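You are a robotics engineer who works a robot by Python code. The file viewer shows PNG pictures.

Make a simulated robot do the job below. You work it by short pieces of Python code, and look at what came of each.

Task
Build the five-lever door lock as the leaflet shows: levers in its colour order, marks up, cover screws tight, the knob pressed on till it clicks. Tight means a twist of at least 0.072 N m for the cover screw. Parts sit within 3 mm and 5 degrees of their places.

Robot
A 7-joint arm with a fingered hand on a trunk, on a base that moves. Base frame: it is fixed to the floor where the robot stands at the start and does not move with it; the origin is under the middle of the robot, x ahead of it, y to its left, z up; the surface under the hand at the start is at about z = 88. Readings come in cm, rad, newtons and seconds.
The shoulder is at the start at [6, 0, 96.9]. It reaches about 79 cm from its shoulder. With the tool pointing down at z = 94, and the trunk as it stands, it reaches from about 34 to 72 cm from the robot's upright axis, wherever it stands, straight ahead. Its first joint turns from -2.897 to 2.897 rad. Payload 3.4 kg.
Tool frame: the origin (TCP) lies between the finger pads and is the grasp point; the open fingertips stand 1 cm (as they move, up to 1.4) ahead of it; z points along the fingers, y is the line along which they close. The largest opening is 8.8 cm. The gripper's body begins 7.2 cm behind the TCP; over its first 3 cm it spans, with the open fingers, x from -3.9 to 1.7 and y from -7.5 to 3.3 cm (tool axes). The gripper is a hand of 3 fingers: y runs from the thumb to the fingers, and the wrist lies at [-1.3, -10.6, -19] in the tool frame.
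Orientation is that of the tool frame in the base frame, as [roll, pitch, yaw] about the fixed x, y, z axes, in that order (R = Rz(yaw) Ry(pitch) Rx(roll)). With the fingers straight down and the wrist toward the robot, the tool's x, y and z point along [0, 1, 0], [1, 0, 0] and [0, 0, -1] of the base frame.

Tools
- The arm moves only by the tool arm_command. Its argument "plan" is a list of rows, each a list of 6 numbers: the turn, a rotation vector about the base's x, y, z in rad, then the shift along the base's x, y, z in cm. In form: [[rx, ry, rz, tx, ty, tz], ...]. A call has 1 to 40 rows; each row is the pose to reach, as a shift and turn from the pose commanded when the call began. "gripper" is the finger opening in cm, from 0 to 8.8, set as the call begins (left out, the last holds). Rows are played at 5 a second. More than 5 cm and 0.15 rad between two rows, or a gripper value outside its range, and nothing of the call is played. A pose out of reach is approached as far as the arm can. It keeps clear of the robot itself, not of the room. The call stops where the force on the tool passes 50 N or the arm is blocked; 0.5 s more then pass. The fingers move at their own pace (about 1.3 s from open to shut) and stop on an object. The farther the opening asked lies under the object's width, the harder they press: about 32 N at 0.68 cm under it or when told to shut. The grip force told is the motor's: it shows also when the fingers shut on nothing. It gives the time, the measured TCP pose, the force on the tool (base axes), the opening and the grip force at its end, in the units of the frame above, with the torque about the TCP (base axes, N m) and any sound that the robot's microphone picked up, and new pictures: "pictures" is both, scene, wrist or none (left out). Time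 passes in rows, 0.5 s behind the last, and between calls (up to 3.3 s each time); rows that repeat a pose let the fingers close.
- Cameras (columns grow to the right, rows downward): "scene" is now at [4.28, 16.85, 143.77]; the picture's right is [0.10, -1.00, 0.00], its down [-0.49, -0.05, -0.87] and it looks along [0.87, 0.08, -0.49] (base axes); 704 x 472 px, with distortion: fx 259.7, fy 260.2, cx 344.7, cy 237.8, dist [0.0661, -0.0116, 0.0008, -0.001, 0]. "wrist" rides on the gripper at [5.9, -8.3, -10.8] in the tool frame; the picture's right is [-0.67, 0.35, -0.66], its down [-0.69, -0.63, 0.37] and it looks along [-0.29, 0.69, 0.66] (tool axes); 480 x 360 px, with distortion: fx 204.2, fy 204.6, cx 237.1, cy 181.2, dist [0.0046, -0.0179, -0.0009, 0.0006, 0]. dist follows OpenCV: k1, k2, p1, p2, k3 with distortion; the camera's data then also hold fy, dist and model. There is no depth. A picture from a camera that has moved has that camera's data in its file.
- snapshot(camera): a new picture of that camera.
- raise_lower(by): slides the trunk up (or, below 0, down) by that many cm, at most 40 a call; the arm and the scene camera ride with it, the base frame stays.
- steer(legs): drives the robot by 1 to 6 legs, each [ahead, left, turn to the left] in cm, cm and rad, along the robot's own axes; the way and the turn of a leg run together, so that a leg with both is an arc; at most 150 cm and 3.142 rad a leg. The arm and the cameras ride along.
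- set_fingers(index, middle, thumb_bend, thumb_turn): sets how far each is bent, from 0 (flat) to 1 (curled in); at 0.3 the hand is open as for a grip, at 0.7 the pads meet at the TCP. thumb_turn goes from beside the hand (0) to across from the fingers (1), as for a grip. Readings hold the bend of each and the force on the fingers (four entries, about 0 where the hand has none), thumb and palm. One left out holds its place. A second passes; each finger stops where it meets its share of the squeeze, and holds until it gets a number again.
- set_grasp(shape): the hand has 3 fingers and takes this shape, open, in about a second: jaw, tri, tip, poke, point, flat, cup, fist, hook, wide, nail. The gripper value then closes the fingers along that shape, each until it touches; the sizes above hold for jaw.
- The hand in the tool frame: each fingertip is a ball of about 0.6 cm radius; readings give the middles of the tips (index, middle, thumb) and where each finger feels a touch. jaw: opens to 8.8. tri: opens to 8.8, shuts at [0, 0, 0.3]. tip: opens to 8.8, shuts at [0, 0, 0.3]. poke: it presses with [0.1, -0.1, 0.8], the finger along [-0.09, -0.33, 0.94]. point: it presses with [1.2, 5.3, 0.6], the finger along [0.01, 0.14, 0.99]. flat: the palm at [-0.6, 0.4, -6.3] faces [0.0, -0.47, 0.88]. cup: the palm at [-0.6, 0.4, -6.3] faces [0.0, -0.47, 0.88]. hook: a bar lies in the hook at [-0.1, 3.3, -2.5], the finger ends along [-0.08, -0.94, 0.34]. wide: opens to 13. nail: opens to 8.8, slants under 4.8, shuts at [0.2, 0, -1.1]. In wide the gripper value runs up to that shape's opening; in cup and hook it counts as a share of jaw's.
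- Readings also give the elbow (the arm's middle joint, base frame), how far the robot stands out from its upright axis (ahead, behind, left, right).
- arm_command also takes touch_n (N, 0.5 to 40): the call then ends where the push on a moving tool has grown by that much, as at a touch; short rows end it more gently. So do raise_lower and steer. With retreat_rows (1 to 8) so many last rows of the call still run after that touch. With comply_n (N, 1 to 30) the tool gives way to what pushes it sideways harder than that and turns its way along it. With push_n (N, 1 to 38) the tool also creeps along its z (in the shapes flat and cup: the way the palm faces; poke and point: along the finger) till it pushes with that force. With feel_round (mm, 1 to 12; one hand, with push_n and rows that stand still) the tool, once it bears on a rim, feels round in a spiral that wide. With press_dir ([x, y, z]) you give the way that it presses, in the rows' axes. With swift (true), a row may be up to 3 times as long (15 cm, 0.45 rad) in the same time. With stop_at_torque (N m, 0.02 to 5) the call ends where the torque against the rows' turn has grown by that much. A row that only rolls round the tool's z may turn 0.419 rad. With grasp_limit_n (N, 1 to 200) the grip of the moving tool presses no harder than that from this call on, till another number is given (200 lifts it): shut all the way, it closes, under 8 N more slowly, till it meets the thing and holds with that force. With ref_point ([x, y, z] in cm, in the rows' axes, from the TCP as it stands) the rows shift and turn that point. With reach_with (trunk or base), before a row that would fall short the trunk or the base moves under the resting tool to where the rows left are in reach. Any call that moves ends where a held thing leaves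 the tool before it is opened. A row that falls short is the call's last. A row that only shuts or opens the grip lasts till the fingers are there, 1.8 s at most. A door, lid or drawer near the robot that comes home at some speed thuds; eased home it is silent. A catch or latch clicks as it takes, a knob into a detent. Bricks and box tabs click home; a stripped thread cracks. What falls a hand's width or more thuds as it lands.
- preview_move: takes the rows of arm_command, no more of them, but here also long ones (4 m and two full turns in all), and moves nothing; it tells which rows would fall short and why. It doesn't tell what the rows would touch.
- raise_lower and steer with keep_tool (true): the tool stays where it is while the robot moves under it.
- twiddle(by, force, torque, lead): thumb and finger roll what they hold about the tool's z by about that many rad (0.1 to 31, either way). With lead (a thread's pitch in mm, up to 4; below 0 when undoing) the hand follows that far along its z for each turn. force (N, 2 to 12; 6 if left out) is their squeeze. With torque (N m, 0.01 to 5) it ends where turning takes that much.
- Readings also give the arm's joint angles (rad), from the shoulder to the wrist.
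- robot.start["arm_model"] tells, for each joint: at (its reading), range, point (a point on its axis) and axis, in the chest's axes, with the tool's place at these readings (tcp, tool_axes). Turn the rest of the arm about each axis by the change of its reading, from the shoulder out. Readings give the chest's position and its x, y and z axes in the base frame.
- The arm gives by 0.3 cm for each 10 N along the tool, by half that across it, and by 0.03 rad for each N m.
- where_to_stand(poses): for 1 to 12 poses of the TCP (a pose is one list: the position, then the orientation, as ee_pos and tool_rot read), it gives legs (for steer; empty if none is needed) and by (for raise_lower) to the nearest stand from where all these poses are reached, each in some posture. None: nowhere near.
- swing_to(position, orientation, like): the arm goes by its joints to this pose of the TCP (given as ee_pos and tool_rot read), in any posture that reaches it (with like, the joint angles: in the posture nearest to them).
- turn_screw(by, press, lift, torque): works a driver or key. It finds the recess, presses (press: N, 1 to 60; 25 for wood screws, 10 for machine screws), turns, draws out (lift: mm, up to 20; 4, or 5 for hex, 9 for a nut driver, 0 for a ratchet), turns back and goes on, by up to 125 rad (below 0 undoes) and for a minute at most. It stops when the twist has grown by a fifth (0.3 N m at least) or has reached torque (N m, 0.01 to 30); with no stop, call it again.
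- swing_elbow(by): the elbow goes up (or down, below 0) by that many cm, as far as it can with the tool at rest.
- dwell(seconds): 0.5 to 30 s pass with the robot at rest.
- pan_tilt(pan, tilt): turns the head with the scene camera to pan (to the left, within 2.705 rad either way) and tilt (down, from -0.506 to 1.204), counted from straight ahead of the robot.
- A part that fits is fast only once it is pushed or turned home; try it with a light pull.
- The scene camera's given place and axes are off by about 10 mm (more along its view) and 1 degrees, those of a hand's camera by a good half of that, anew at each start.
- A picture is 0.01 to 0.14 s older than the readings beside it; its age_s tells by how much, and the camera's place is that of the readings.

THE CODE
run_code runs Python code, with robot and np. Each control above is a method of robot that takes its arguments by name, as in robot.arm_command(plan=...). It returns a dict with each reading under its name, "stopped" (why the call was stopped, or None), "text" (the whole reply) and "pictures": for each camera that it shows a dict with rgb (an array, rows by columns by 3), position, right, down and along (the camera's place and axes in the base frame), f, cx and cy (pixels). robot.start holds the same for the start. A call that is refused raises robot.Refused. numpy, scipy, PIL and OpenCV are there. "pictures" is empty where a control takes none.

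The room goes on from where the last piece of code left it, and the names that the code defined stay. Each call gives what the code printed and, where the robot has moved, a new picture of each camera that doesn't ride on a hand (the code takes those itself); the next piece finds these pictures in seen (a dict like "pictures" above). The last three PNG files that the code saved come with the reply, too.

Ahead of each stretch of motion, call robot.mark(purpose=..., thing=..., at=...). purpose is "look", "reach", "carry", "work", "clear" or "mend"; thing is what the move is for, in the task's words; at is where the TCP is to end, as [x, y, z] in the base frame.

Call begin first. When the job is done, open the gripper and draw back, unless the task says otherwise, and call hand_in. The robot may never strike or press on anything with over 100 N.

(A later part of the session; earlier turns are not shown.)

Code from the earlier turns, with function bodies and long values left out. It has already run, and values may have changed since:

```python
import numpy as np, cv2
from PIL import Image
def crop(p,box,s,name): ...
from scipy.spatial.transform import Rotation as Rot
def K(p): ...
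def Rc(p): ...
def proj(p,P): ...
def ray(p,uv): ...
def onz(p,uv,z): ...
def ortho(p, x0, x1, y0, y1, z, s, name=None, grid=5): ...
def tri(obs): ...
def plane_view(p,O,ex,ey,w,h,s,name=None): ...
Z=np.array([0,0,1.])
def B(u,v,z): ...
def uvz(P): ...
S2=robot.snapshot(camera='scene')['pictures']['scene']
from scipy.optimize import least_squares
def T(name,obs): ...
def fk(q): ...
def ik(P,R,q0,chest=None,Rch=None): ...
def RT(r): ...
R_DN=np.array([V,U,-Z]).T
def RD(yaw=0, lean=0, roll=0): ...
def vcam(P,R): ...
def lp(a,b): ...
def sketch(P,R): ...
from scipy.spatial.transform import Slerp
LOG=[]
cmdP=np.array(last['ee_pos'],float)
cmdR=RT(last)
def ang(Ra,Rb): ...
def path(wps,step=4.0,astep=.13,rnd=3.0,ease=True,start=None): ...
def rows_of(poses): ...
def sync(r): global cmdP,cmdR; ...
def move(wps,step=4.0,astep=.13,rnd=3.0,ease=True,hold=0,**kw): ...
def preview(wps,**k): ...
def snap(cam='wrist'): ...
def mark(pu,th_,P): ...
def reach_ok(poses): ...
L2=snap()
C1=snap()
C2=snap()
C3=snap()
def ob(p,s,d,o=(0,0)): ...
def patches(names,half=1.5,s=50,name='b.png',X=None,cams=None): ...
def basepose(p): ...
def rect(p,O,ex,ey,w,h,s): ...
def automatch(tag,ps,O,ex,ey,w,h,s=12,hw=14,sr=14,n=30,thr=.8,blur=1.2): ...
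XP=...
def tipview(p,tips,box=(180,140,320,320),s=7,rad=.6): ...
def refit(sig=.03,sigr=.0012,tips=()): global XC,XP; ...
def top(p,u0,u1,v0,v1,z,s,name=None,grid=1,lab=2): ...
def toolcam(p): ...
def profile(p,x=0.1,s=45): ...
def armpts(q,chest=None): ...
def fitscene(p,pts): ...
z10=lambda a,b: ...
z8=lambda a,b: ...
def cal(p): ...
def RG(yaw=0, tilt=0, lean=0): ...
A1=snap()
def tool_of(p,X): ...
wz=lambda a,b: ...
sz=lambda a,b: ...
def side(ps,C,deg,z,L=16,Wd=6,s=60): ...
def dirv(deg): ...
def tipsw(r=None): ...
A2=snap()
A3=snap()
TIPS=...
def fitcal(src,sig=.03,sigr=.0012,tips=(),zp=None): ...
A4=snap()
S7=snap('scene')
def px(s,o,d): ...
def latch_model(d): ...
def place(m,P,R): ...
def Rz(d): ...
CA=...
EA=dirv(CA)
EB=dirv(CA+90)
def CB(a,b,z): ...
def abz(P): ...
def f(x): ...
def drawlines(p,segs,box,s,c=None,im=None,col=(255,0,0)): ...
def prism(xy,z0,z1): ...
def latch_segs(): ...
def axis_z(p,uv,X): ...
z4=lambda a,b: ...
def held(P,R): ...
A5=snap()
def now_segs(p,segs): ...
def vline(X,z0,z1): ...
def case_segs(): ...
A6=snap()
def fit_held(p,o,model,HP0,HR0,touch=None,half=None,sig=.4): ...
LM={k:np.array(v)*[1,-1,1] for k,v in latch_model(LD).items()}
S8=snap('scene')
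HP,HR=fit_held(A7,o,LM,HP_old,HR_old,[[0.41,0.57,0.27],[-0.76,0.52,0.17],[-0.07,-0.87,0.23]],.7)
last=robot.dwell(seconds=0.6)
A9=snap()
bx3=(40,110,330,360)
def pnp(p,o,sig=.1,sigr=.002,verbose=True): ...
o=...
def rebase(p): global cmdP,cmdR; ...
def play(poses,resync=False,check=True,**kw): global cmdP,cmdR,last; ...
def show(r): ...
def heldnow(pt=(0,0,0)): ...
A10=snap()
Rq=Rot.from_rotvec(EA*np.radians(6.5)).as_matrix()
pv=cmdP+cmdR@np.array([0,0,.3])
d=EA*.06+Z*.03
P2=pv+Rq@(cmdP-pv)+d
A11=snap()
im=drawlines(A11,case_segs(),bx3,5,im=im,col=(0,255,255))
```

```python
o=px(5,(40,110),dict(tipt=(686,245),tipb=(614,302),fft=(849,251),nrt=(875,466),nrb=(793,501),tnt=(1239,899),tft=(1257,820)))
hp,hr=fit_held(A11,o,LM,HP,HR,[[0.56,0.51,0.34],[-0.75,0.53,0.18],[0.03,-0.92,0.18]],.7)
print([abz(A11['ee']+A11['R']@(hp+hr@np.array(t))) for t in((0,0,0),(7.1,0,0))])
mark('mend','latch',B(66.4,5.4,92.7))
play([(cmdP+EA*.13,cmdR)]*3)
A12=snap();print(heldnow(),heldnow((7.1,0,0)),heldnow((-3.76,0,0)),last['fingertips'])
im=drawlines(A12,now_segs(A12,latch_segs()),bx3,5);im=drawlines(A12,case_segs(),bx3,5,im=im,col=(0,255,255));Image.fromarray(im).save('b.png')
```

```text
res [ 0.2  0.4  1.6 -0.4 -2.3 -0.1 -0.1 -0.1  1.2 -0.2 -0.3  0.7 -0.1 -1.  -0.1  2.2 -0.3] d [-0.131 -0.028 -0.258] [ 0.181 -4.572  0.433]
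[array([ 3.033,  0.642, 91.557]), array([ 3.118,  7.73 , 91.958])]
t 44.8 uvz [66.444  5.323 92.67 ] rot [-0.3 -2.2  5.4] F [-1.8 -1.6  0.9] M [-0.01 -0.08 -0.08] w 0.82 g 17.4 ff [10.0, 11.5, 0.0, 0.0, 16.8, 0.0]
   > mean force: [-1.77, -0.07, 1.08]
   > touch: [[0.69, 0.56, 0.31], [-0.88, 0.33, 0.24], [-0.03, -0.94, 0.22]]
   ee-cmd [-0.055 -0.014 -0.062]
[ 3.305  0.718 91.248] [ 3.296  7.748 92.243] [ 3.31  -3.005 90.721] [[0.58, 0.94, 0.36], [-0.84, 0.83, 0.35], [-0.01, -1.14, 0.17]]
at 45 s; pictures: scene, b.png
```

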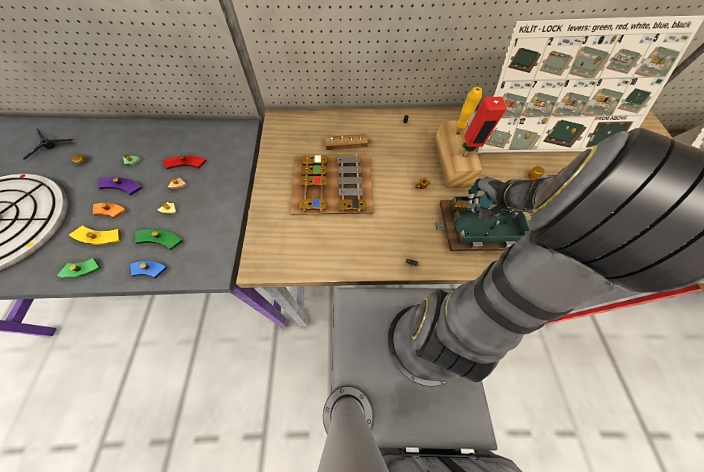

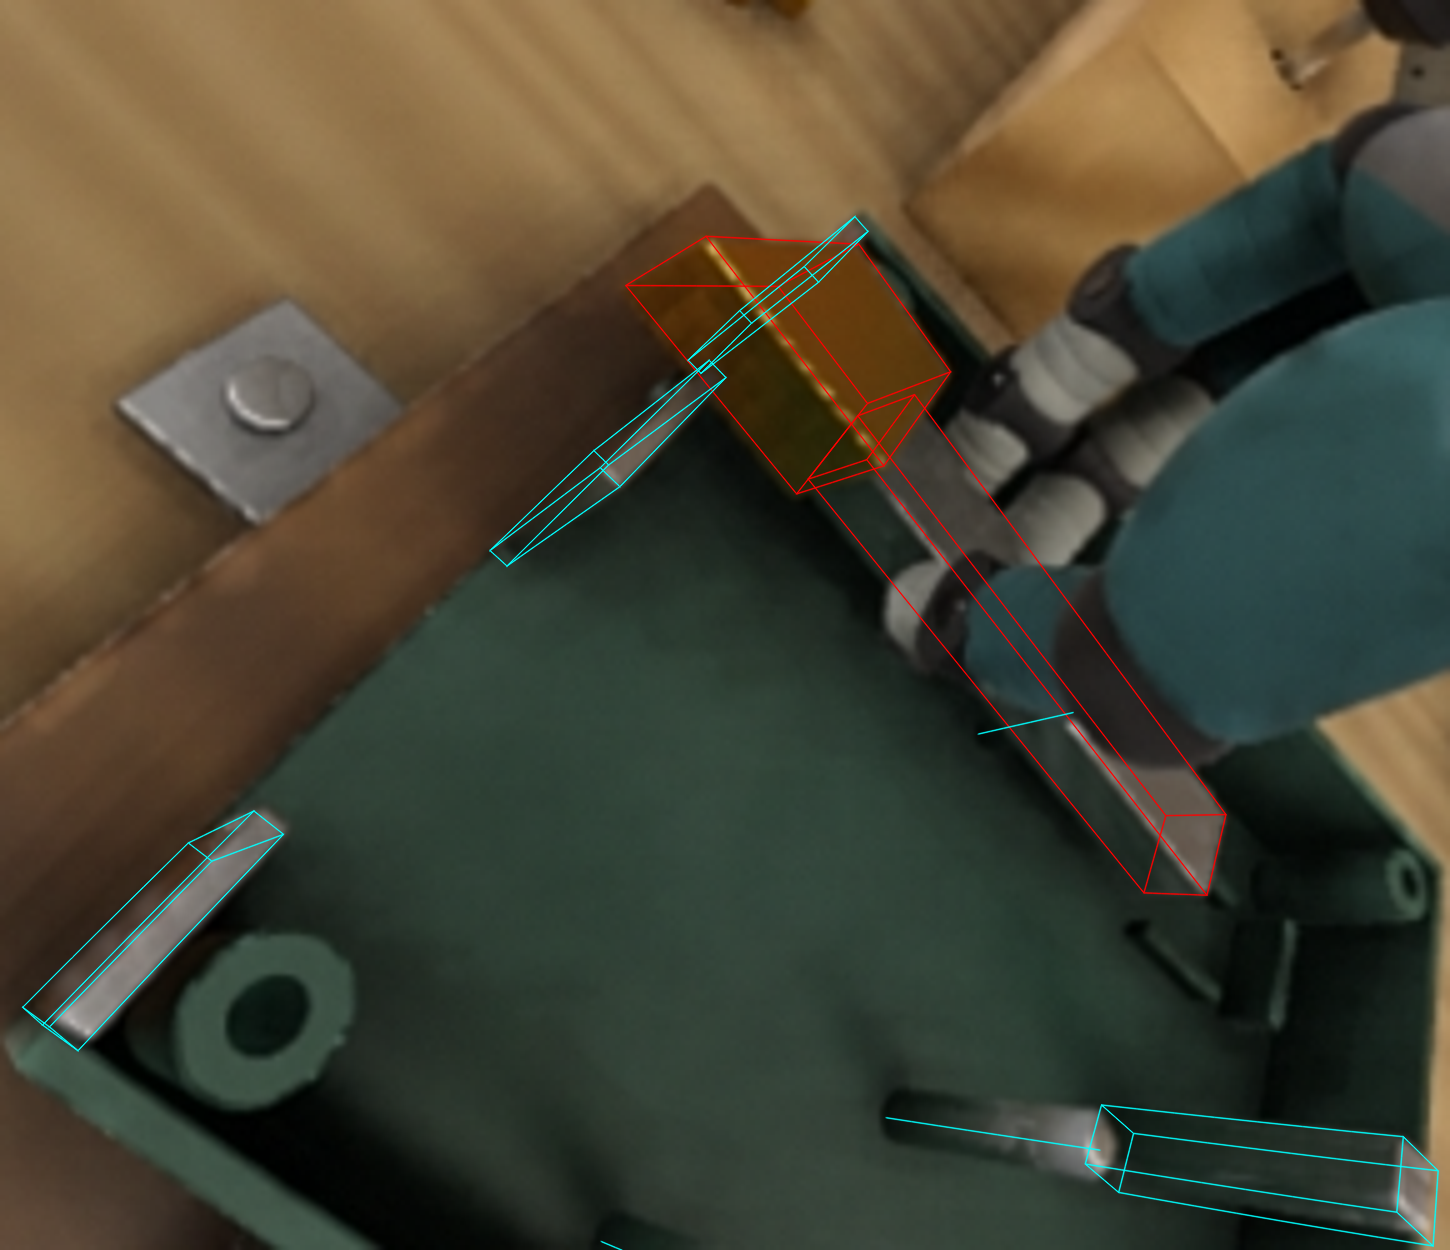

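```python
mark('clear','latch',cmdP+Z*4)
P0=cmdP.copy()
play([(P0-EA*.1+Z*.1,cmdR),(P0-EA*.2+Z*.3,cmdR),(P0-EA*.3+Z*1.2,cmdR),(P0-EA*.3+Z*3,cmdR),(P0-EA*.3+Z*4,cmdR)],gripper=1.8)
A13=snap()
ZF=90.05
def wsegs(segs,P,R): return segs@R.T+P
im=drawlines(A13,wsegs(latch_segs(),CB(3.11,.66,ZF),Rz(90+CA)),bx3,5);im=drawlines(A13,case_segs(),bx3,5,im=im,col=(0,255,255));Image.fromarray(im).save('b.png')
def ctop(p,z,a0=-7,a1=7,b0=-9,b1=11,s=50,name=None):
    im=plane_view(cal(p),CB(a1,b1,z),-EB,-EA,b1-b0,a1-a0,s)
    for a in range(int(np.ceil(a0)),int(np.ceil(a1))):
        y=int((a1-a)*s);cv2.putText(im,'%g'%a,(1,y+4),0,.42,(255,255,0),1)
        for b in range(int(np.ceil(b0)),int(np.ceil(b1))): cv2.circle(im,(int((b1-b)*s),y),1,(0,255,255),-1)
    for b in range(int(np.ceil(b0)),int(np.ceil(b1))): cv2.putText(im,'%g'%b,(int((b1-b)*s)-5,12),0,.42,(255,255,0),1)
    if name: Image.fromarray(im).save(name)
    return im
ctop(A13,91.2,s=70,name='a.png');
```

```text
t 46.2 uvz [66.061  5.401 96.76 ] rot [-0.3 -2.1  5.7] F [-0.2 -0.1  1.2] M [-0.   -0.02  0.02] w 1.86 g 0.1 ff [0.1, 0.0, 0.1, 0.0, 0.0, 0.0]
   ee-cmd [-0.138  0.068  0.028]
at 46 s; pictures: scene, b.png, a.png
```

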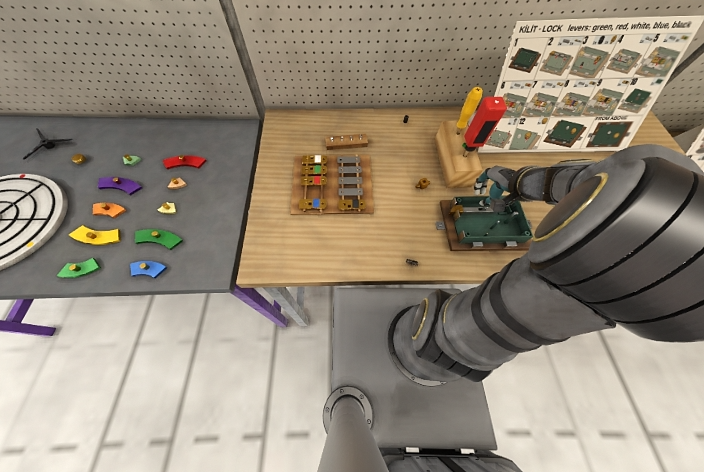

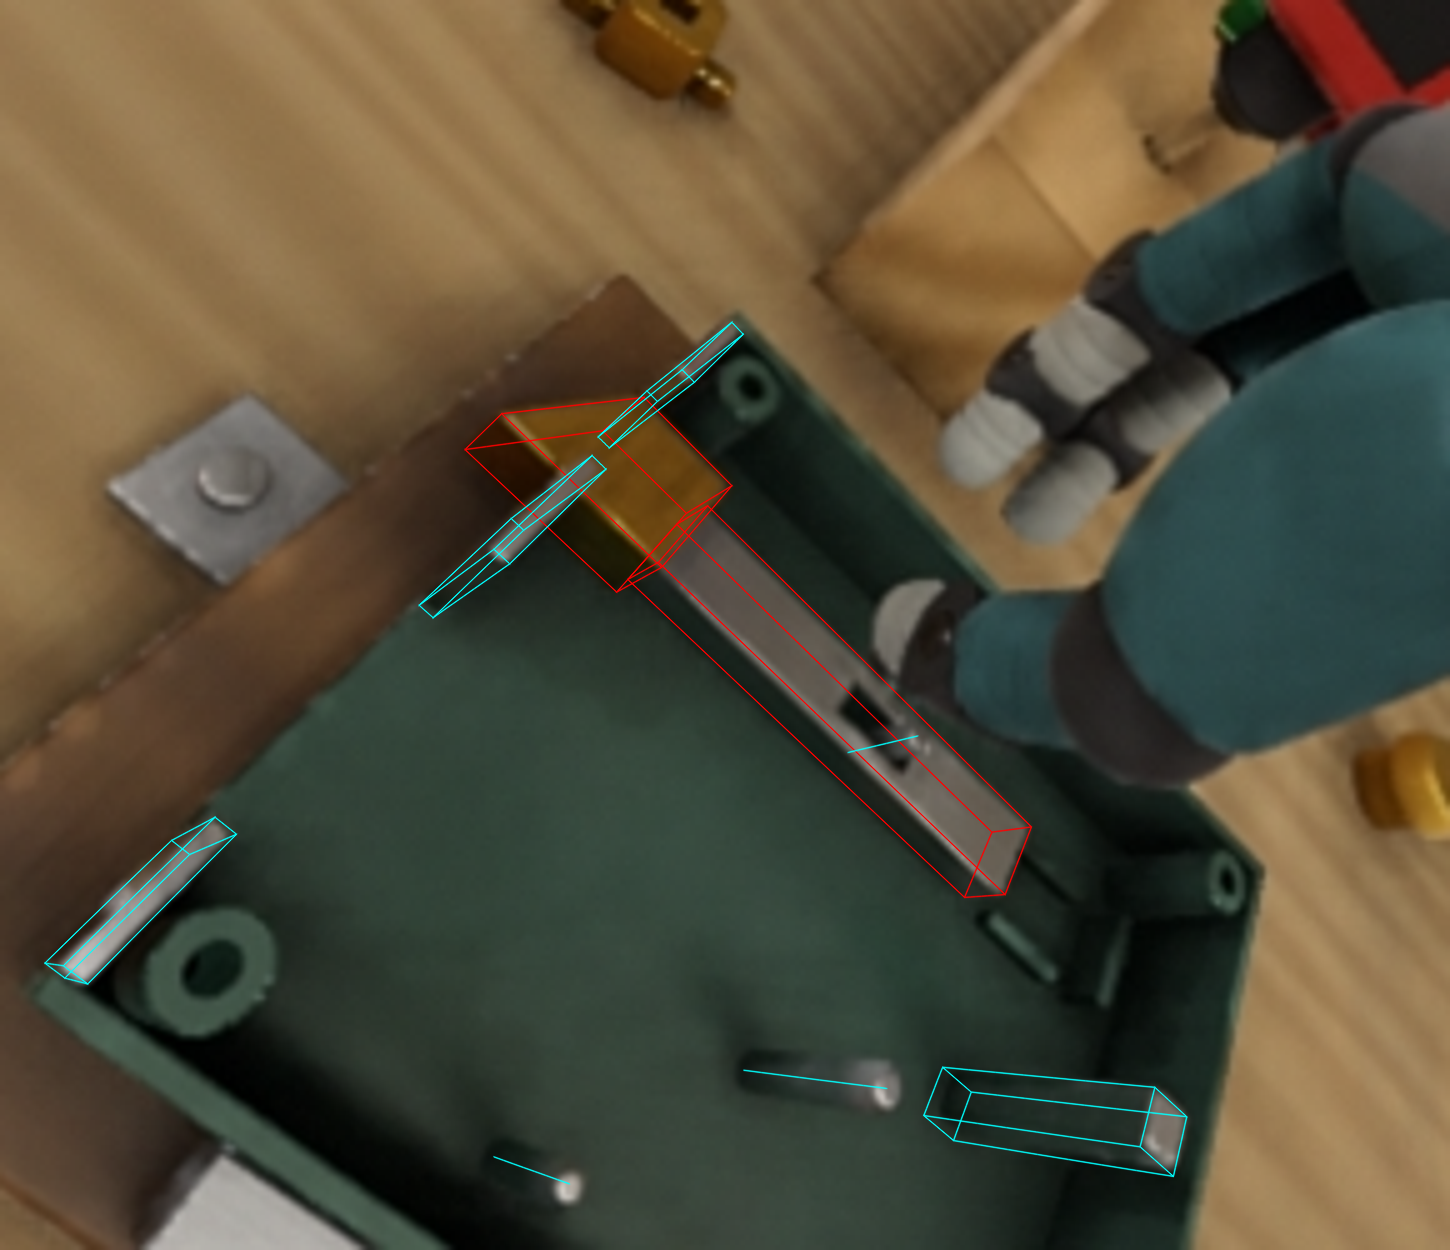

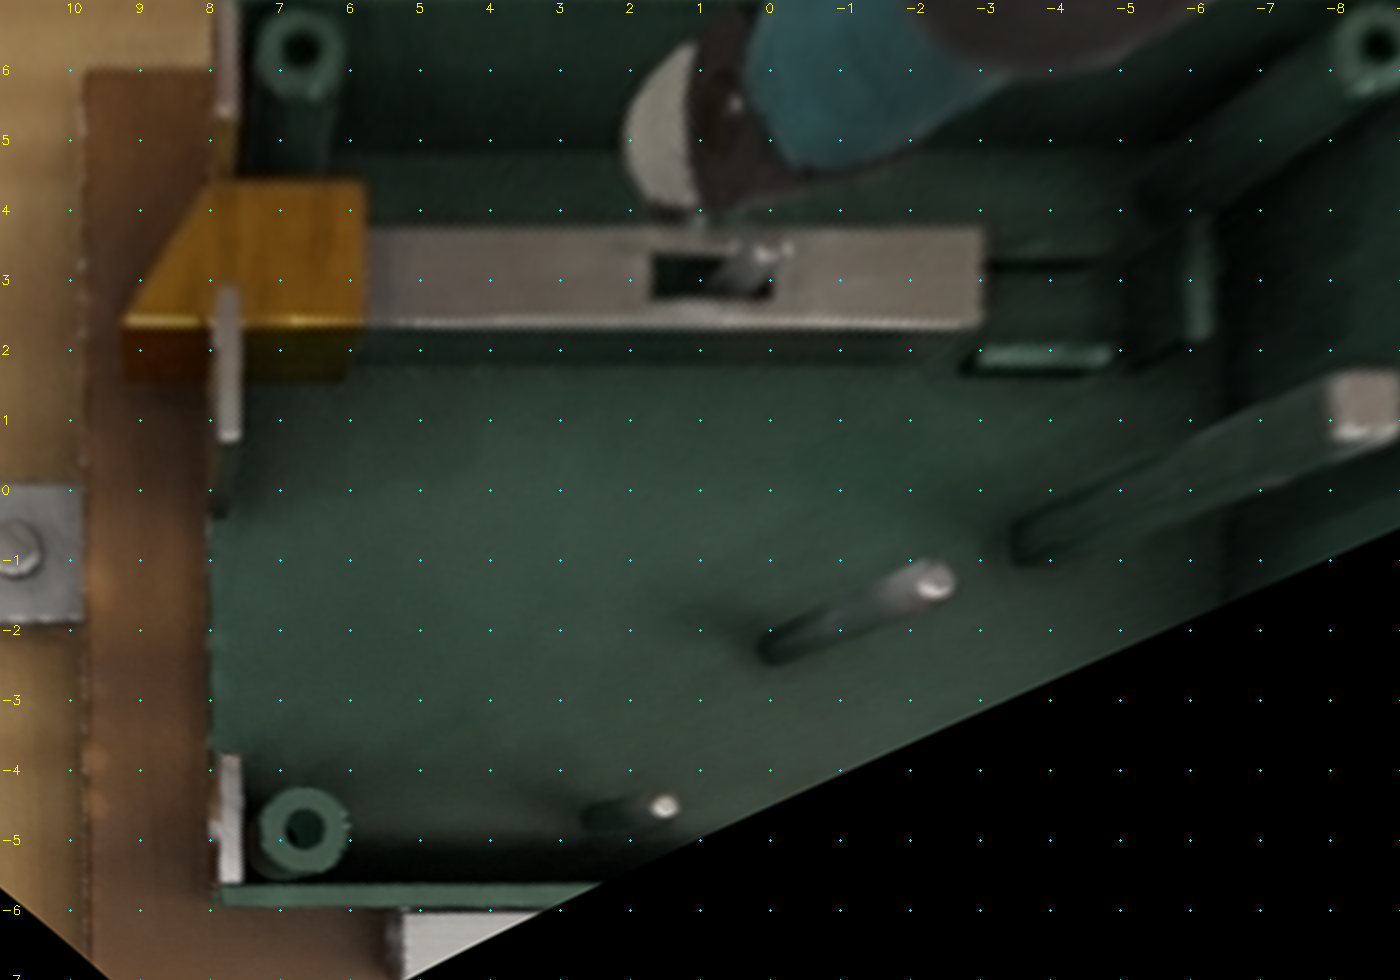

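```python
ob(A13,5,dict(bFL=(211,969),bBR=(1227,882),bBL=(750,388),post=(1164,1131),tabL=(235,479),pinP=(885,1090),pinB=(568,1187),wFc=(215,815),wFd=(236,835),wMb=(507,564),bdBL=(624,273),stFLb=(812,276)),(40,110))
dd=refit(sig=.06,tips=TIPS)
for k in 'bBL bBR bFR bFL pinL pinP pinB post wMb wMc wFc'.split(): print(k,abz(XP[k]))
Image.fromarray(np.vstack([np.hstack([ctop(p,z,0.5,5.5,-7.5,-2,70) for p in(C1,C2,A4,A13)]) for z in(90.05,90.4,91.2)])).save('a.png')
def pose6(P,R): return [float(x) for x in np.r_[P,Rot.from_matrix(R).as_euler('xyz')]]
PS=(B(52.7,21.3,89.1),RG(-16.5,20));PC=(CB(3.1,-4.2,91.6),RG(CA,20,16))
print(robot.where_to_stand(poses=[pose6(*PS),pose6(*PC)])['text'])
q0=np.array(last['joint angles'])
for ch in(B(27.8,22,87),B(27.8,22,83),B(14,22,107)):
    for P,R in(PS,PC):
        q,e=ik(P,R,q0,ch);print(round(e,2),q,uvz(armpts(q,ch)[3]),uvz(armpts(q,ch)[5]))
Image.fromarray(np.hstack([top(p,49.5,56,18,25,88.6,70) for p in(S2,S7,S8)])).save('b.png')
```

```text
cost 76.9 n 365 dp [-0.134  0.098  0.324] +- [0.037 0.038 0.041] dr deg [0.339 0.446 0.409] +- [0.083 0.077 0.064]
bBL [ 5.017  6.87  92.873]
bBR [ 5.015 -6.841 92.845]
bFR [-4.924 -6.847 92.931]
bFL [-4.94   6.867 92.922]
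pinL [ 3.128  0.383 91.809]
pinP [-1.966 -0.783 93.432]
pinB [-4.579  1.973 92.21 ]
post [-0.39  -4.771 94.637]
wMb [ 0.06   7.629 92.871]
wMc [ 2.037  7.928 92.751]
wFc [-3.935  7.9   92.879]
legs: [[-15.0, 0.0, 0.0]]
by: 0.0
0.0 [ 0.873 -1.413  0.558  2.54   0.475  1.21  -0.38 ] [19.042 42.503 93.982] [ 44.052  29.391 107.373]
0.0 [ 0.543 -0.326 -0.254  2.207  0.799  0.477 -1.488] [ 28.945  23.909 112.76 ] [ 50.893   2.634 106.246]
0.0 [ 0.945 -1.35   0.489  2.402  0.445  1.286 -0.428] [20.701 42.985 91.667] [ 44.051  29.391 107.373]
0.0 [ 0.61  -0.345 -0.189  2.098  0.671  0.581 -1.322] [ 28.854  24.661 108.675] [ 50.892   2.634 106.245]
0.0 [-0.161  0.122  0.143  2.493  1.696 -0.617 -1.397] [ 26.394  23.465 132.468] [ 44.054  29.391 107.372]
0.0 [-0.055  0.578 -0.689  2.02   2.347  0.549 -2.649] [ 36.57   20.641 127.396] [ 50.895   2.633 106.246]
at 46 s; pictures: scene, a.png, b.png
```

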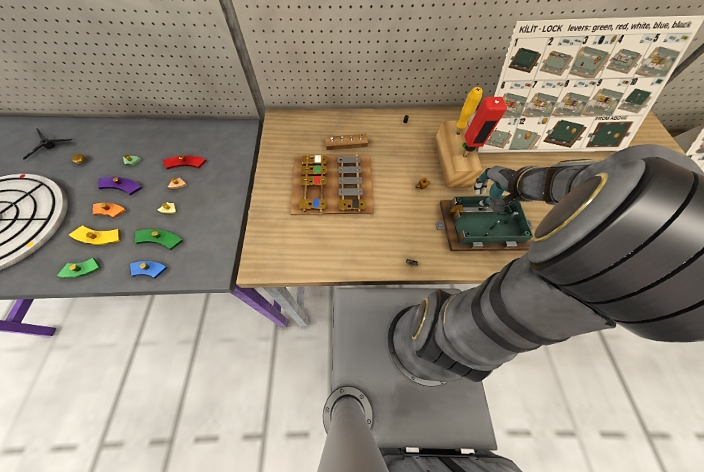

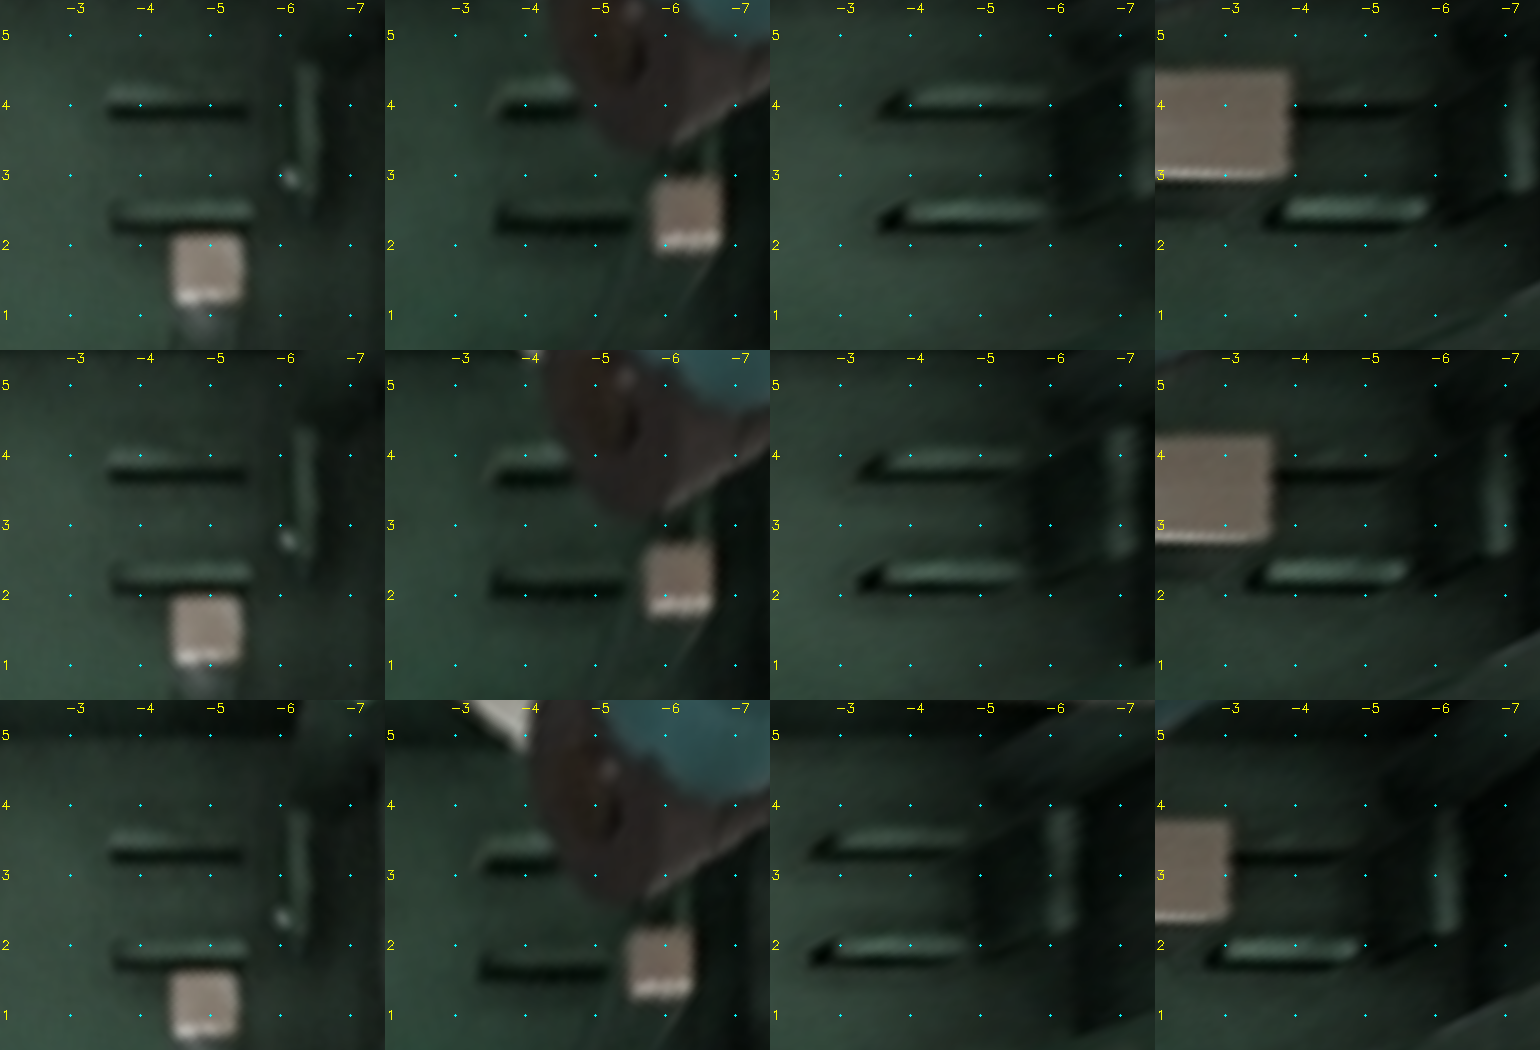

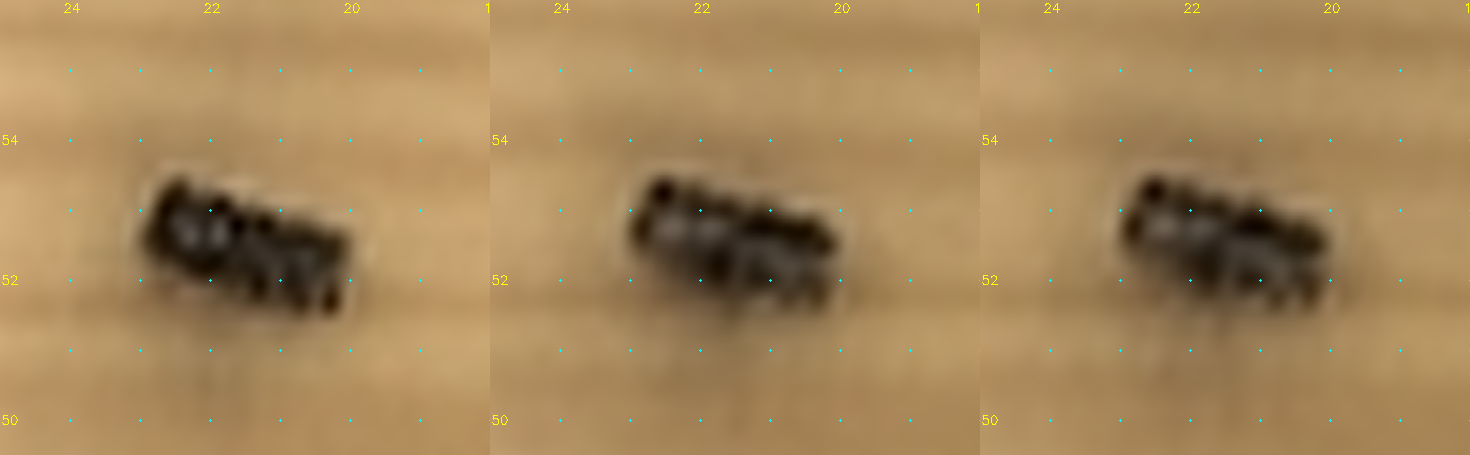

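```python
def steer(ahead,left=0,turn=0,**kw):
    global last,cmdP,cmdR
    last=robot.steer(legs=[[ahead,left,turn]],**kw);show(last);sync(last);print('chest',uvz(last['chest position']),last['robot x, y, heading'])
def shape(s):
    global last
    last=robot.set_grasp(shape=s)
GS=B(52.5,21.45,0);eS=dirv(72.5)
mark('reach','spring',GS+Z*89.1)
steer(-14.5)
shape('tip')
move([(GS-eS*3+Z*93.2,RG(-15,18))],gripper=2.3,step=4)
D1=snap();print(last['fingertips'],last['joint angles'])
crop(D1,(100,100,330,330),5,'a.png')
Image.fromarray(side([D1,S2,S8],GS,72.5,88.6,L=6,Wd=3,s=120)).save('b.png')
```

```text
t 47.8 uvz [51.179  5.364 96.72 ] rot [-0.2 -2.5  5.8] F [ 0.3 -0.5  0.2] M [0.01 0.01 0.02] w 1.86 g 0.1 ff [0.0, 0.0, 0.0, 0.0, 0.0, 0.0]
chest [ 12.817  22.07  107.37 ] [9.09, 23.84, 0.174]
t 51.0 uvz [51.671 18.691 93.19 ] rot [-17.9   2.5 -14.8] F [-0.5  0.3 -0.7] M [ 0.01 -0.02 -0.01] w 2.34 g 0.0 ff [0.1, 0.0, 0.1, 0.0, 0.0, 0.1]
   ee-cmd [ 0.073  0.103 -0.01 ]
[[0.04, 1.67, 0.26], [-0.77, -0.33, -4.02], [0.03, -1.72, 0.16]] [1.339, -0.548, 1.417, 2.519, 0.162, 0.199, 0.202]
at 51 s; pictures: scene, a.png, b.png
```

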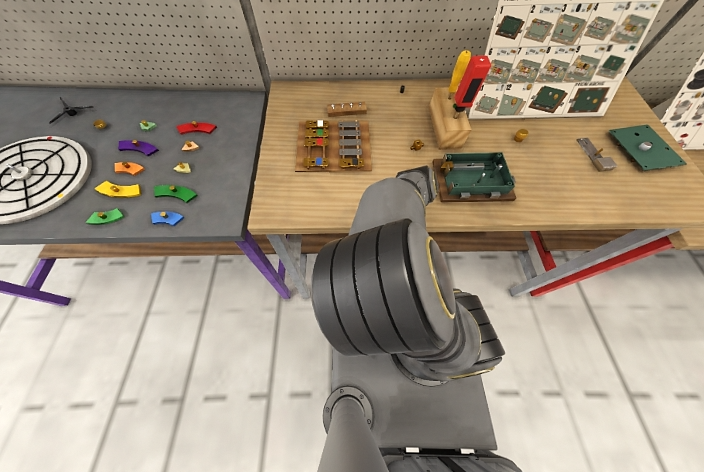

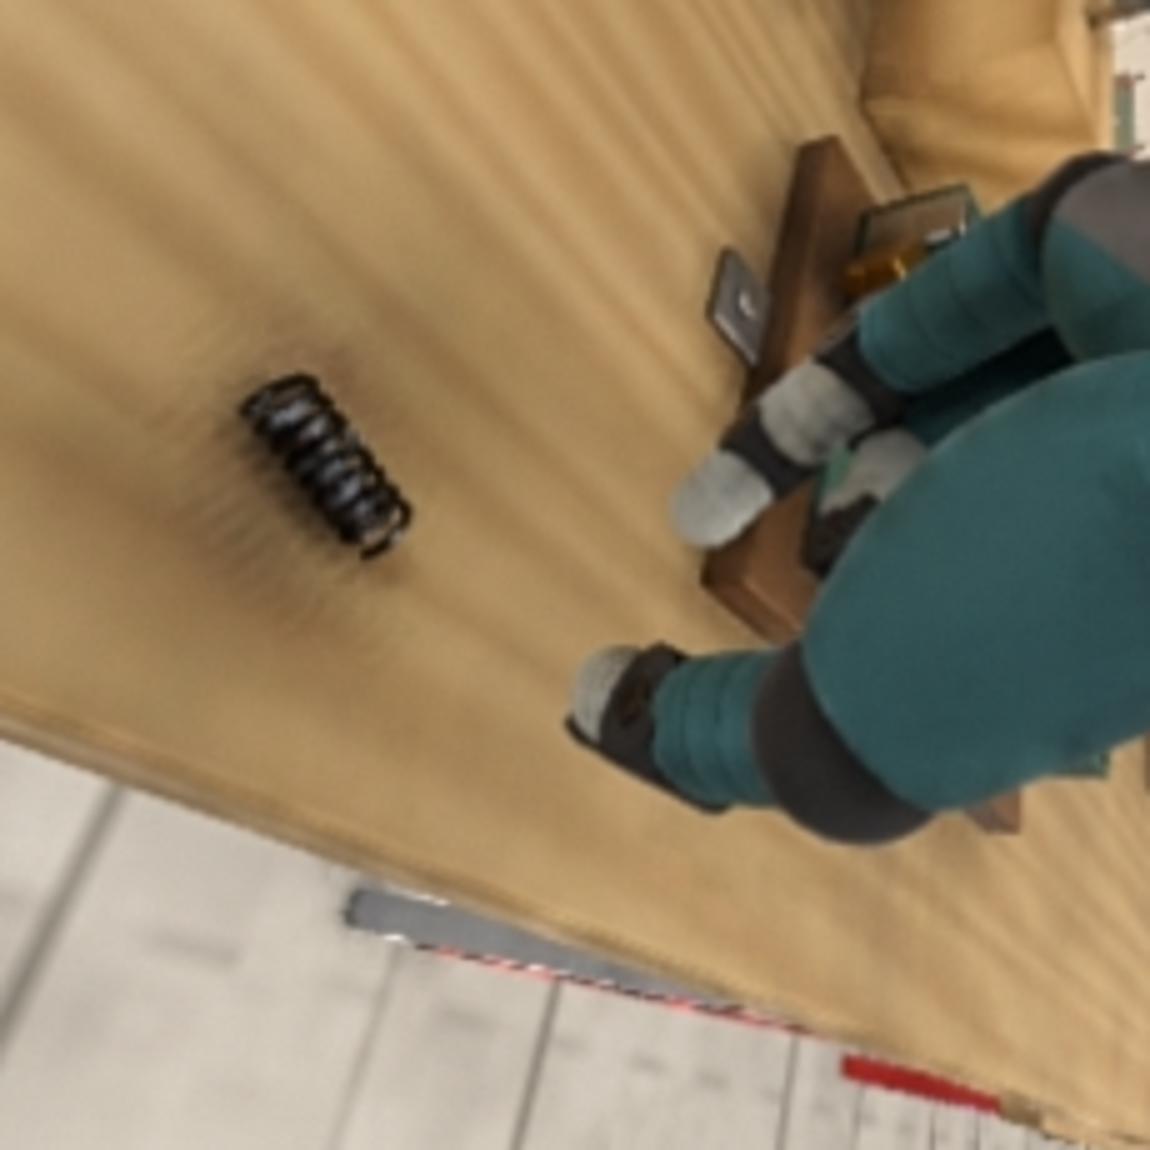

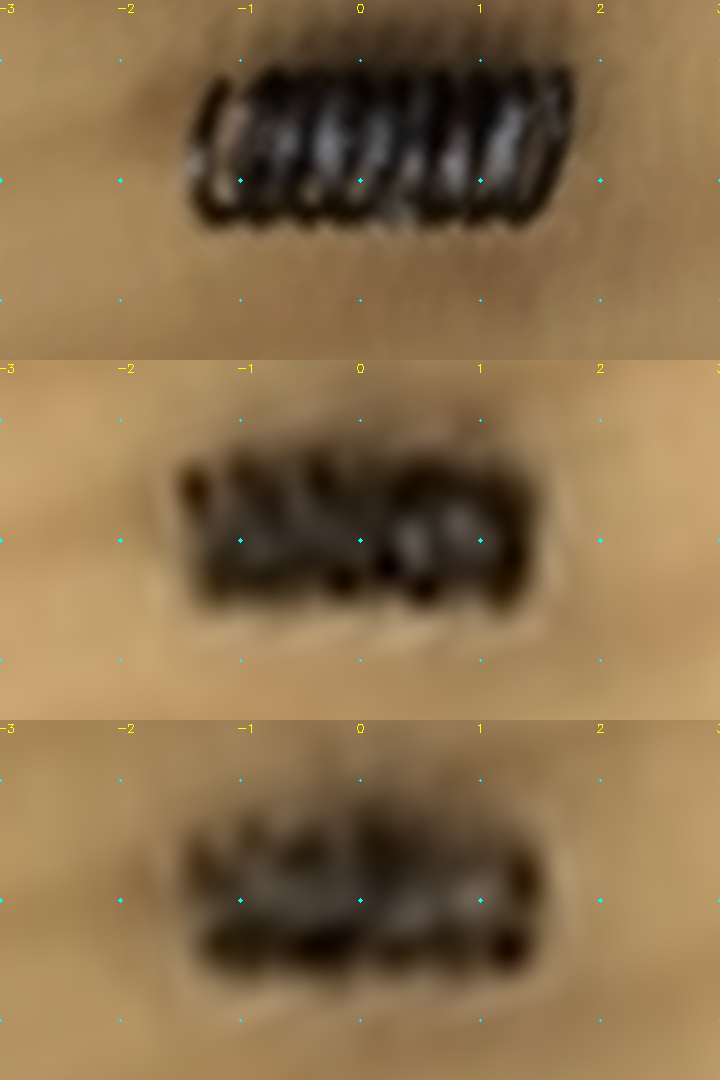

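```python
GS2=GS+eS*.15+np.cross(Z,eS)*.22;RS=RG(-17.5,20)
def tcp_for(Pw,R,tp): return Pw-R@np.array(tp,float)
Pg=tcp_for(GS2+eS*.4+Z*88.7,RS,(0.03,-.03,.2))
move([(Pg+Z*2.2,RS),(Pg+Z*.6,RS)],step=2.5,rnd=1.2)
move([(Pg-Z*.25,RS)],step=.2,ease=False,touch_n=2)
print(tipsw())
D2=snap();crop(D2,(170,140,300,290),7,'a.png')
Image.fromarray(side([D1,D2],GS2,72.5,88.6,L=6,Wd=4,s=120)).save('b.png')
```

```text
t 52.5 uvz [52.57  22.239 89.62 ] rot [-20.    3.1 -17.4] F [-0.5 -0.4  0.1] M [ 0.01 -0.    0.  ] w 2.36 g 0.0 ff [0.0, 0.1, 0.0, 0.1, 0.0, 0.0]
   ee-cmd [0.074 0.169 0.122]
t 54.2 uvz [52.496 22.161 89.   ] rot [-19.8   3.1 -17.6] F [-0.3  0.9  0.6] M [-0.01  0.02  0.  ] w 2.38 g 0.0 ff [0.6, 0.0, 0.0, 0.0, 0.6, 0.0]
   > touch: [[0.22, 1.88, 0.98], -, [0.29, -2.08, 0.98]]
   > stopped in row 5: the force on the tool changed by as much as was asked
   ee-cmd [-0.001  0.091  0.   ]
[[54.07  21.602 88.741]
 [52.382 22.881 93.041]
 [50.85  22.661 88.84 ]]
at 54 s; pictures: scene, a.png, b.png
```

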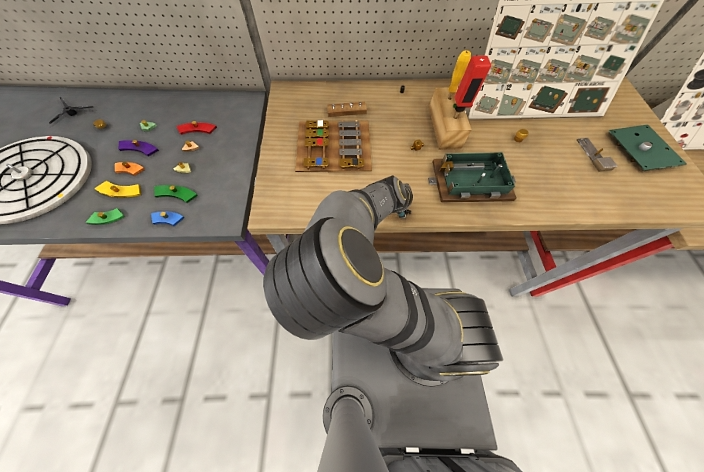

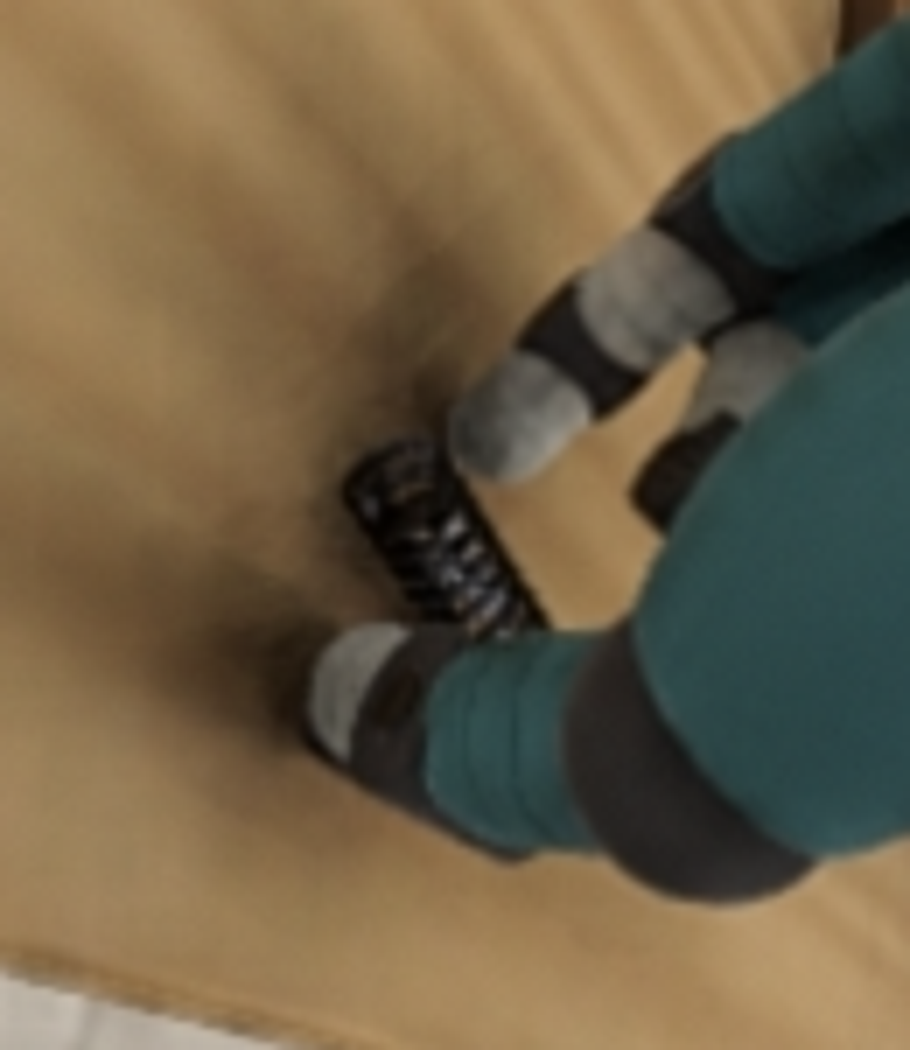

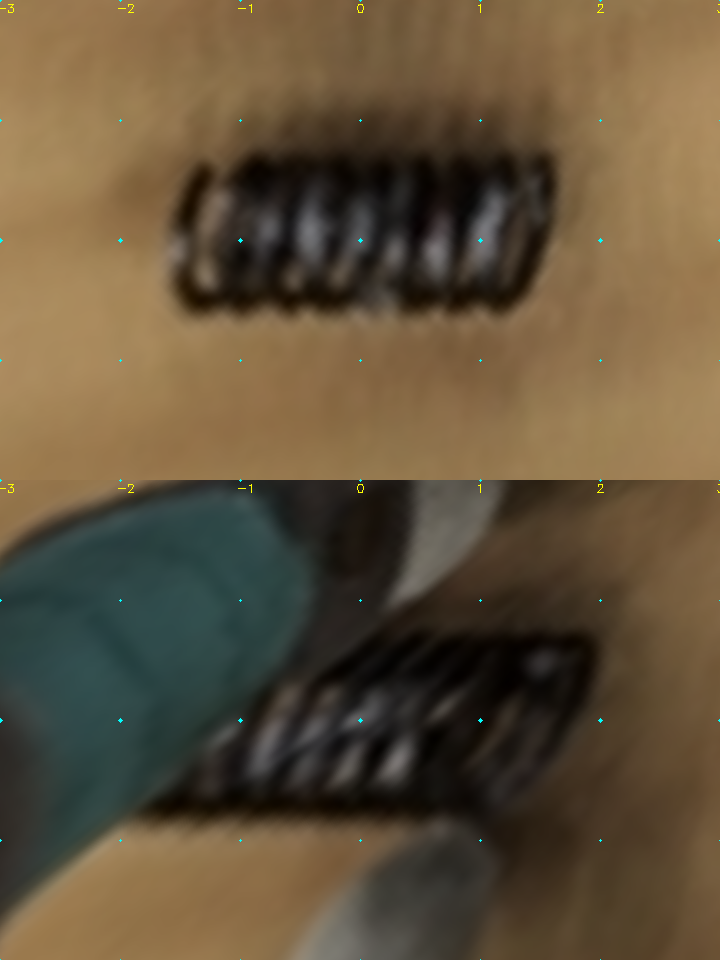

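```python
play([(cmdP-Z*.03,cmdR)]*2,gripper=0,grasp_limit_n=6)
print(last['fingertips'])
D3=snap();Rgrip=cmdR.copy();Pgrip=cmdP.copy()
crop(D3,(170,140,300,290),7,'a.png')
Image.fromarray(side([D2,D3],GS2,72.5,88.55,L=6,Wd=4,s=120)).save('b.png')
```

```text
t 55.4 uvz [52.491 22.131 89.16 ] rot [-19.8   3.  -17.5] F [ 0.4 -1.3  4.3] M [-0.   -0.08 -0.03] w 0.62 g 6.0 ff [7.8, 0.2, 0.0, 0.1, 4.1, 0.0]
   > touch: [[0.21, 0.75, 0.7], -, [0.04, -0.61, 0.35]]
   ee-cmd [-0.006  0.061  0.19 ]
[[0.08, 0.9, 0.36], [-0.64, -0.28, -4.13], [0.01, -1.11, 0.27]]
at 55 s; pictures: scene, a.png, b.png
```

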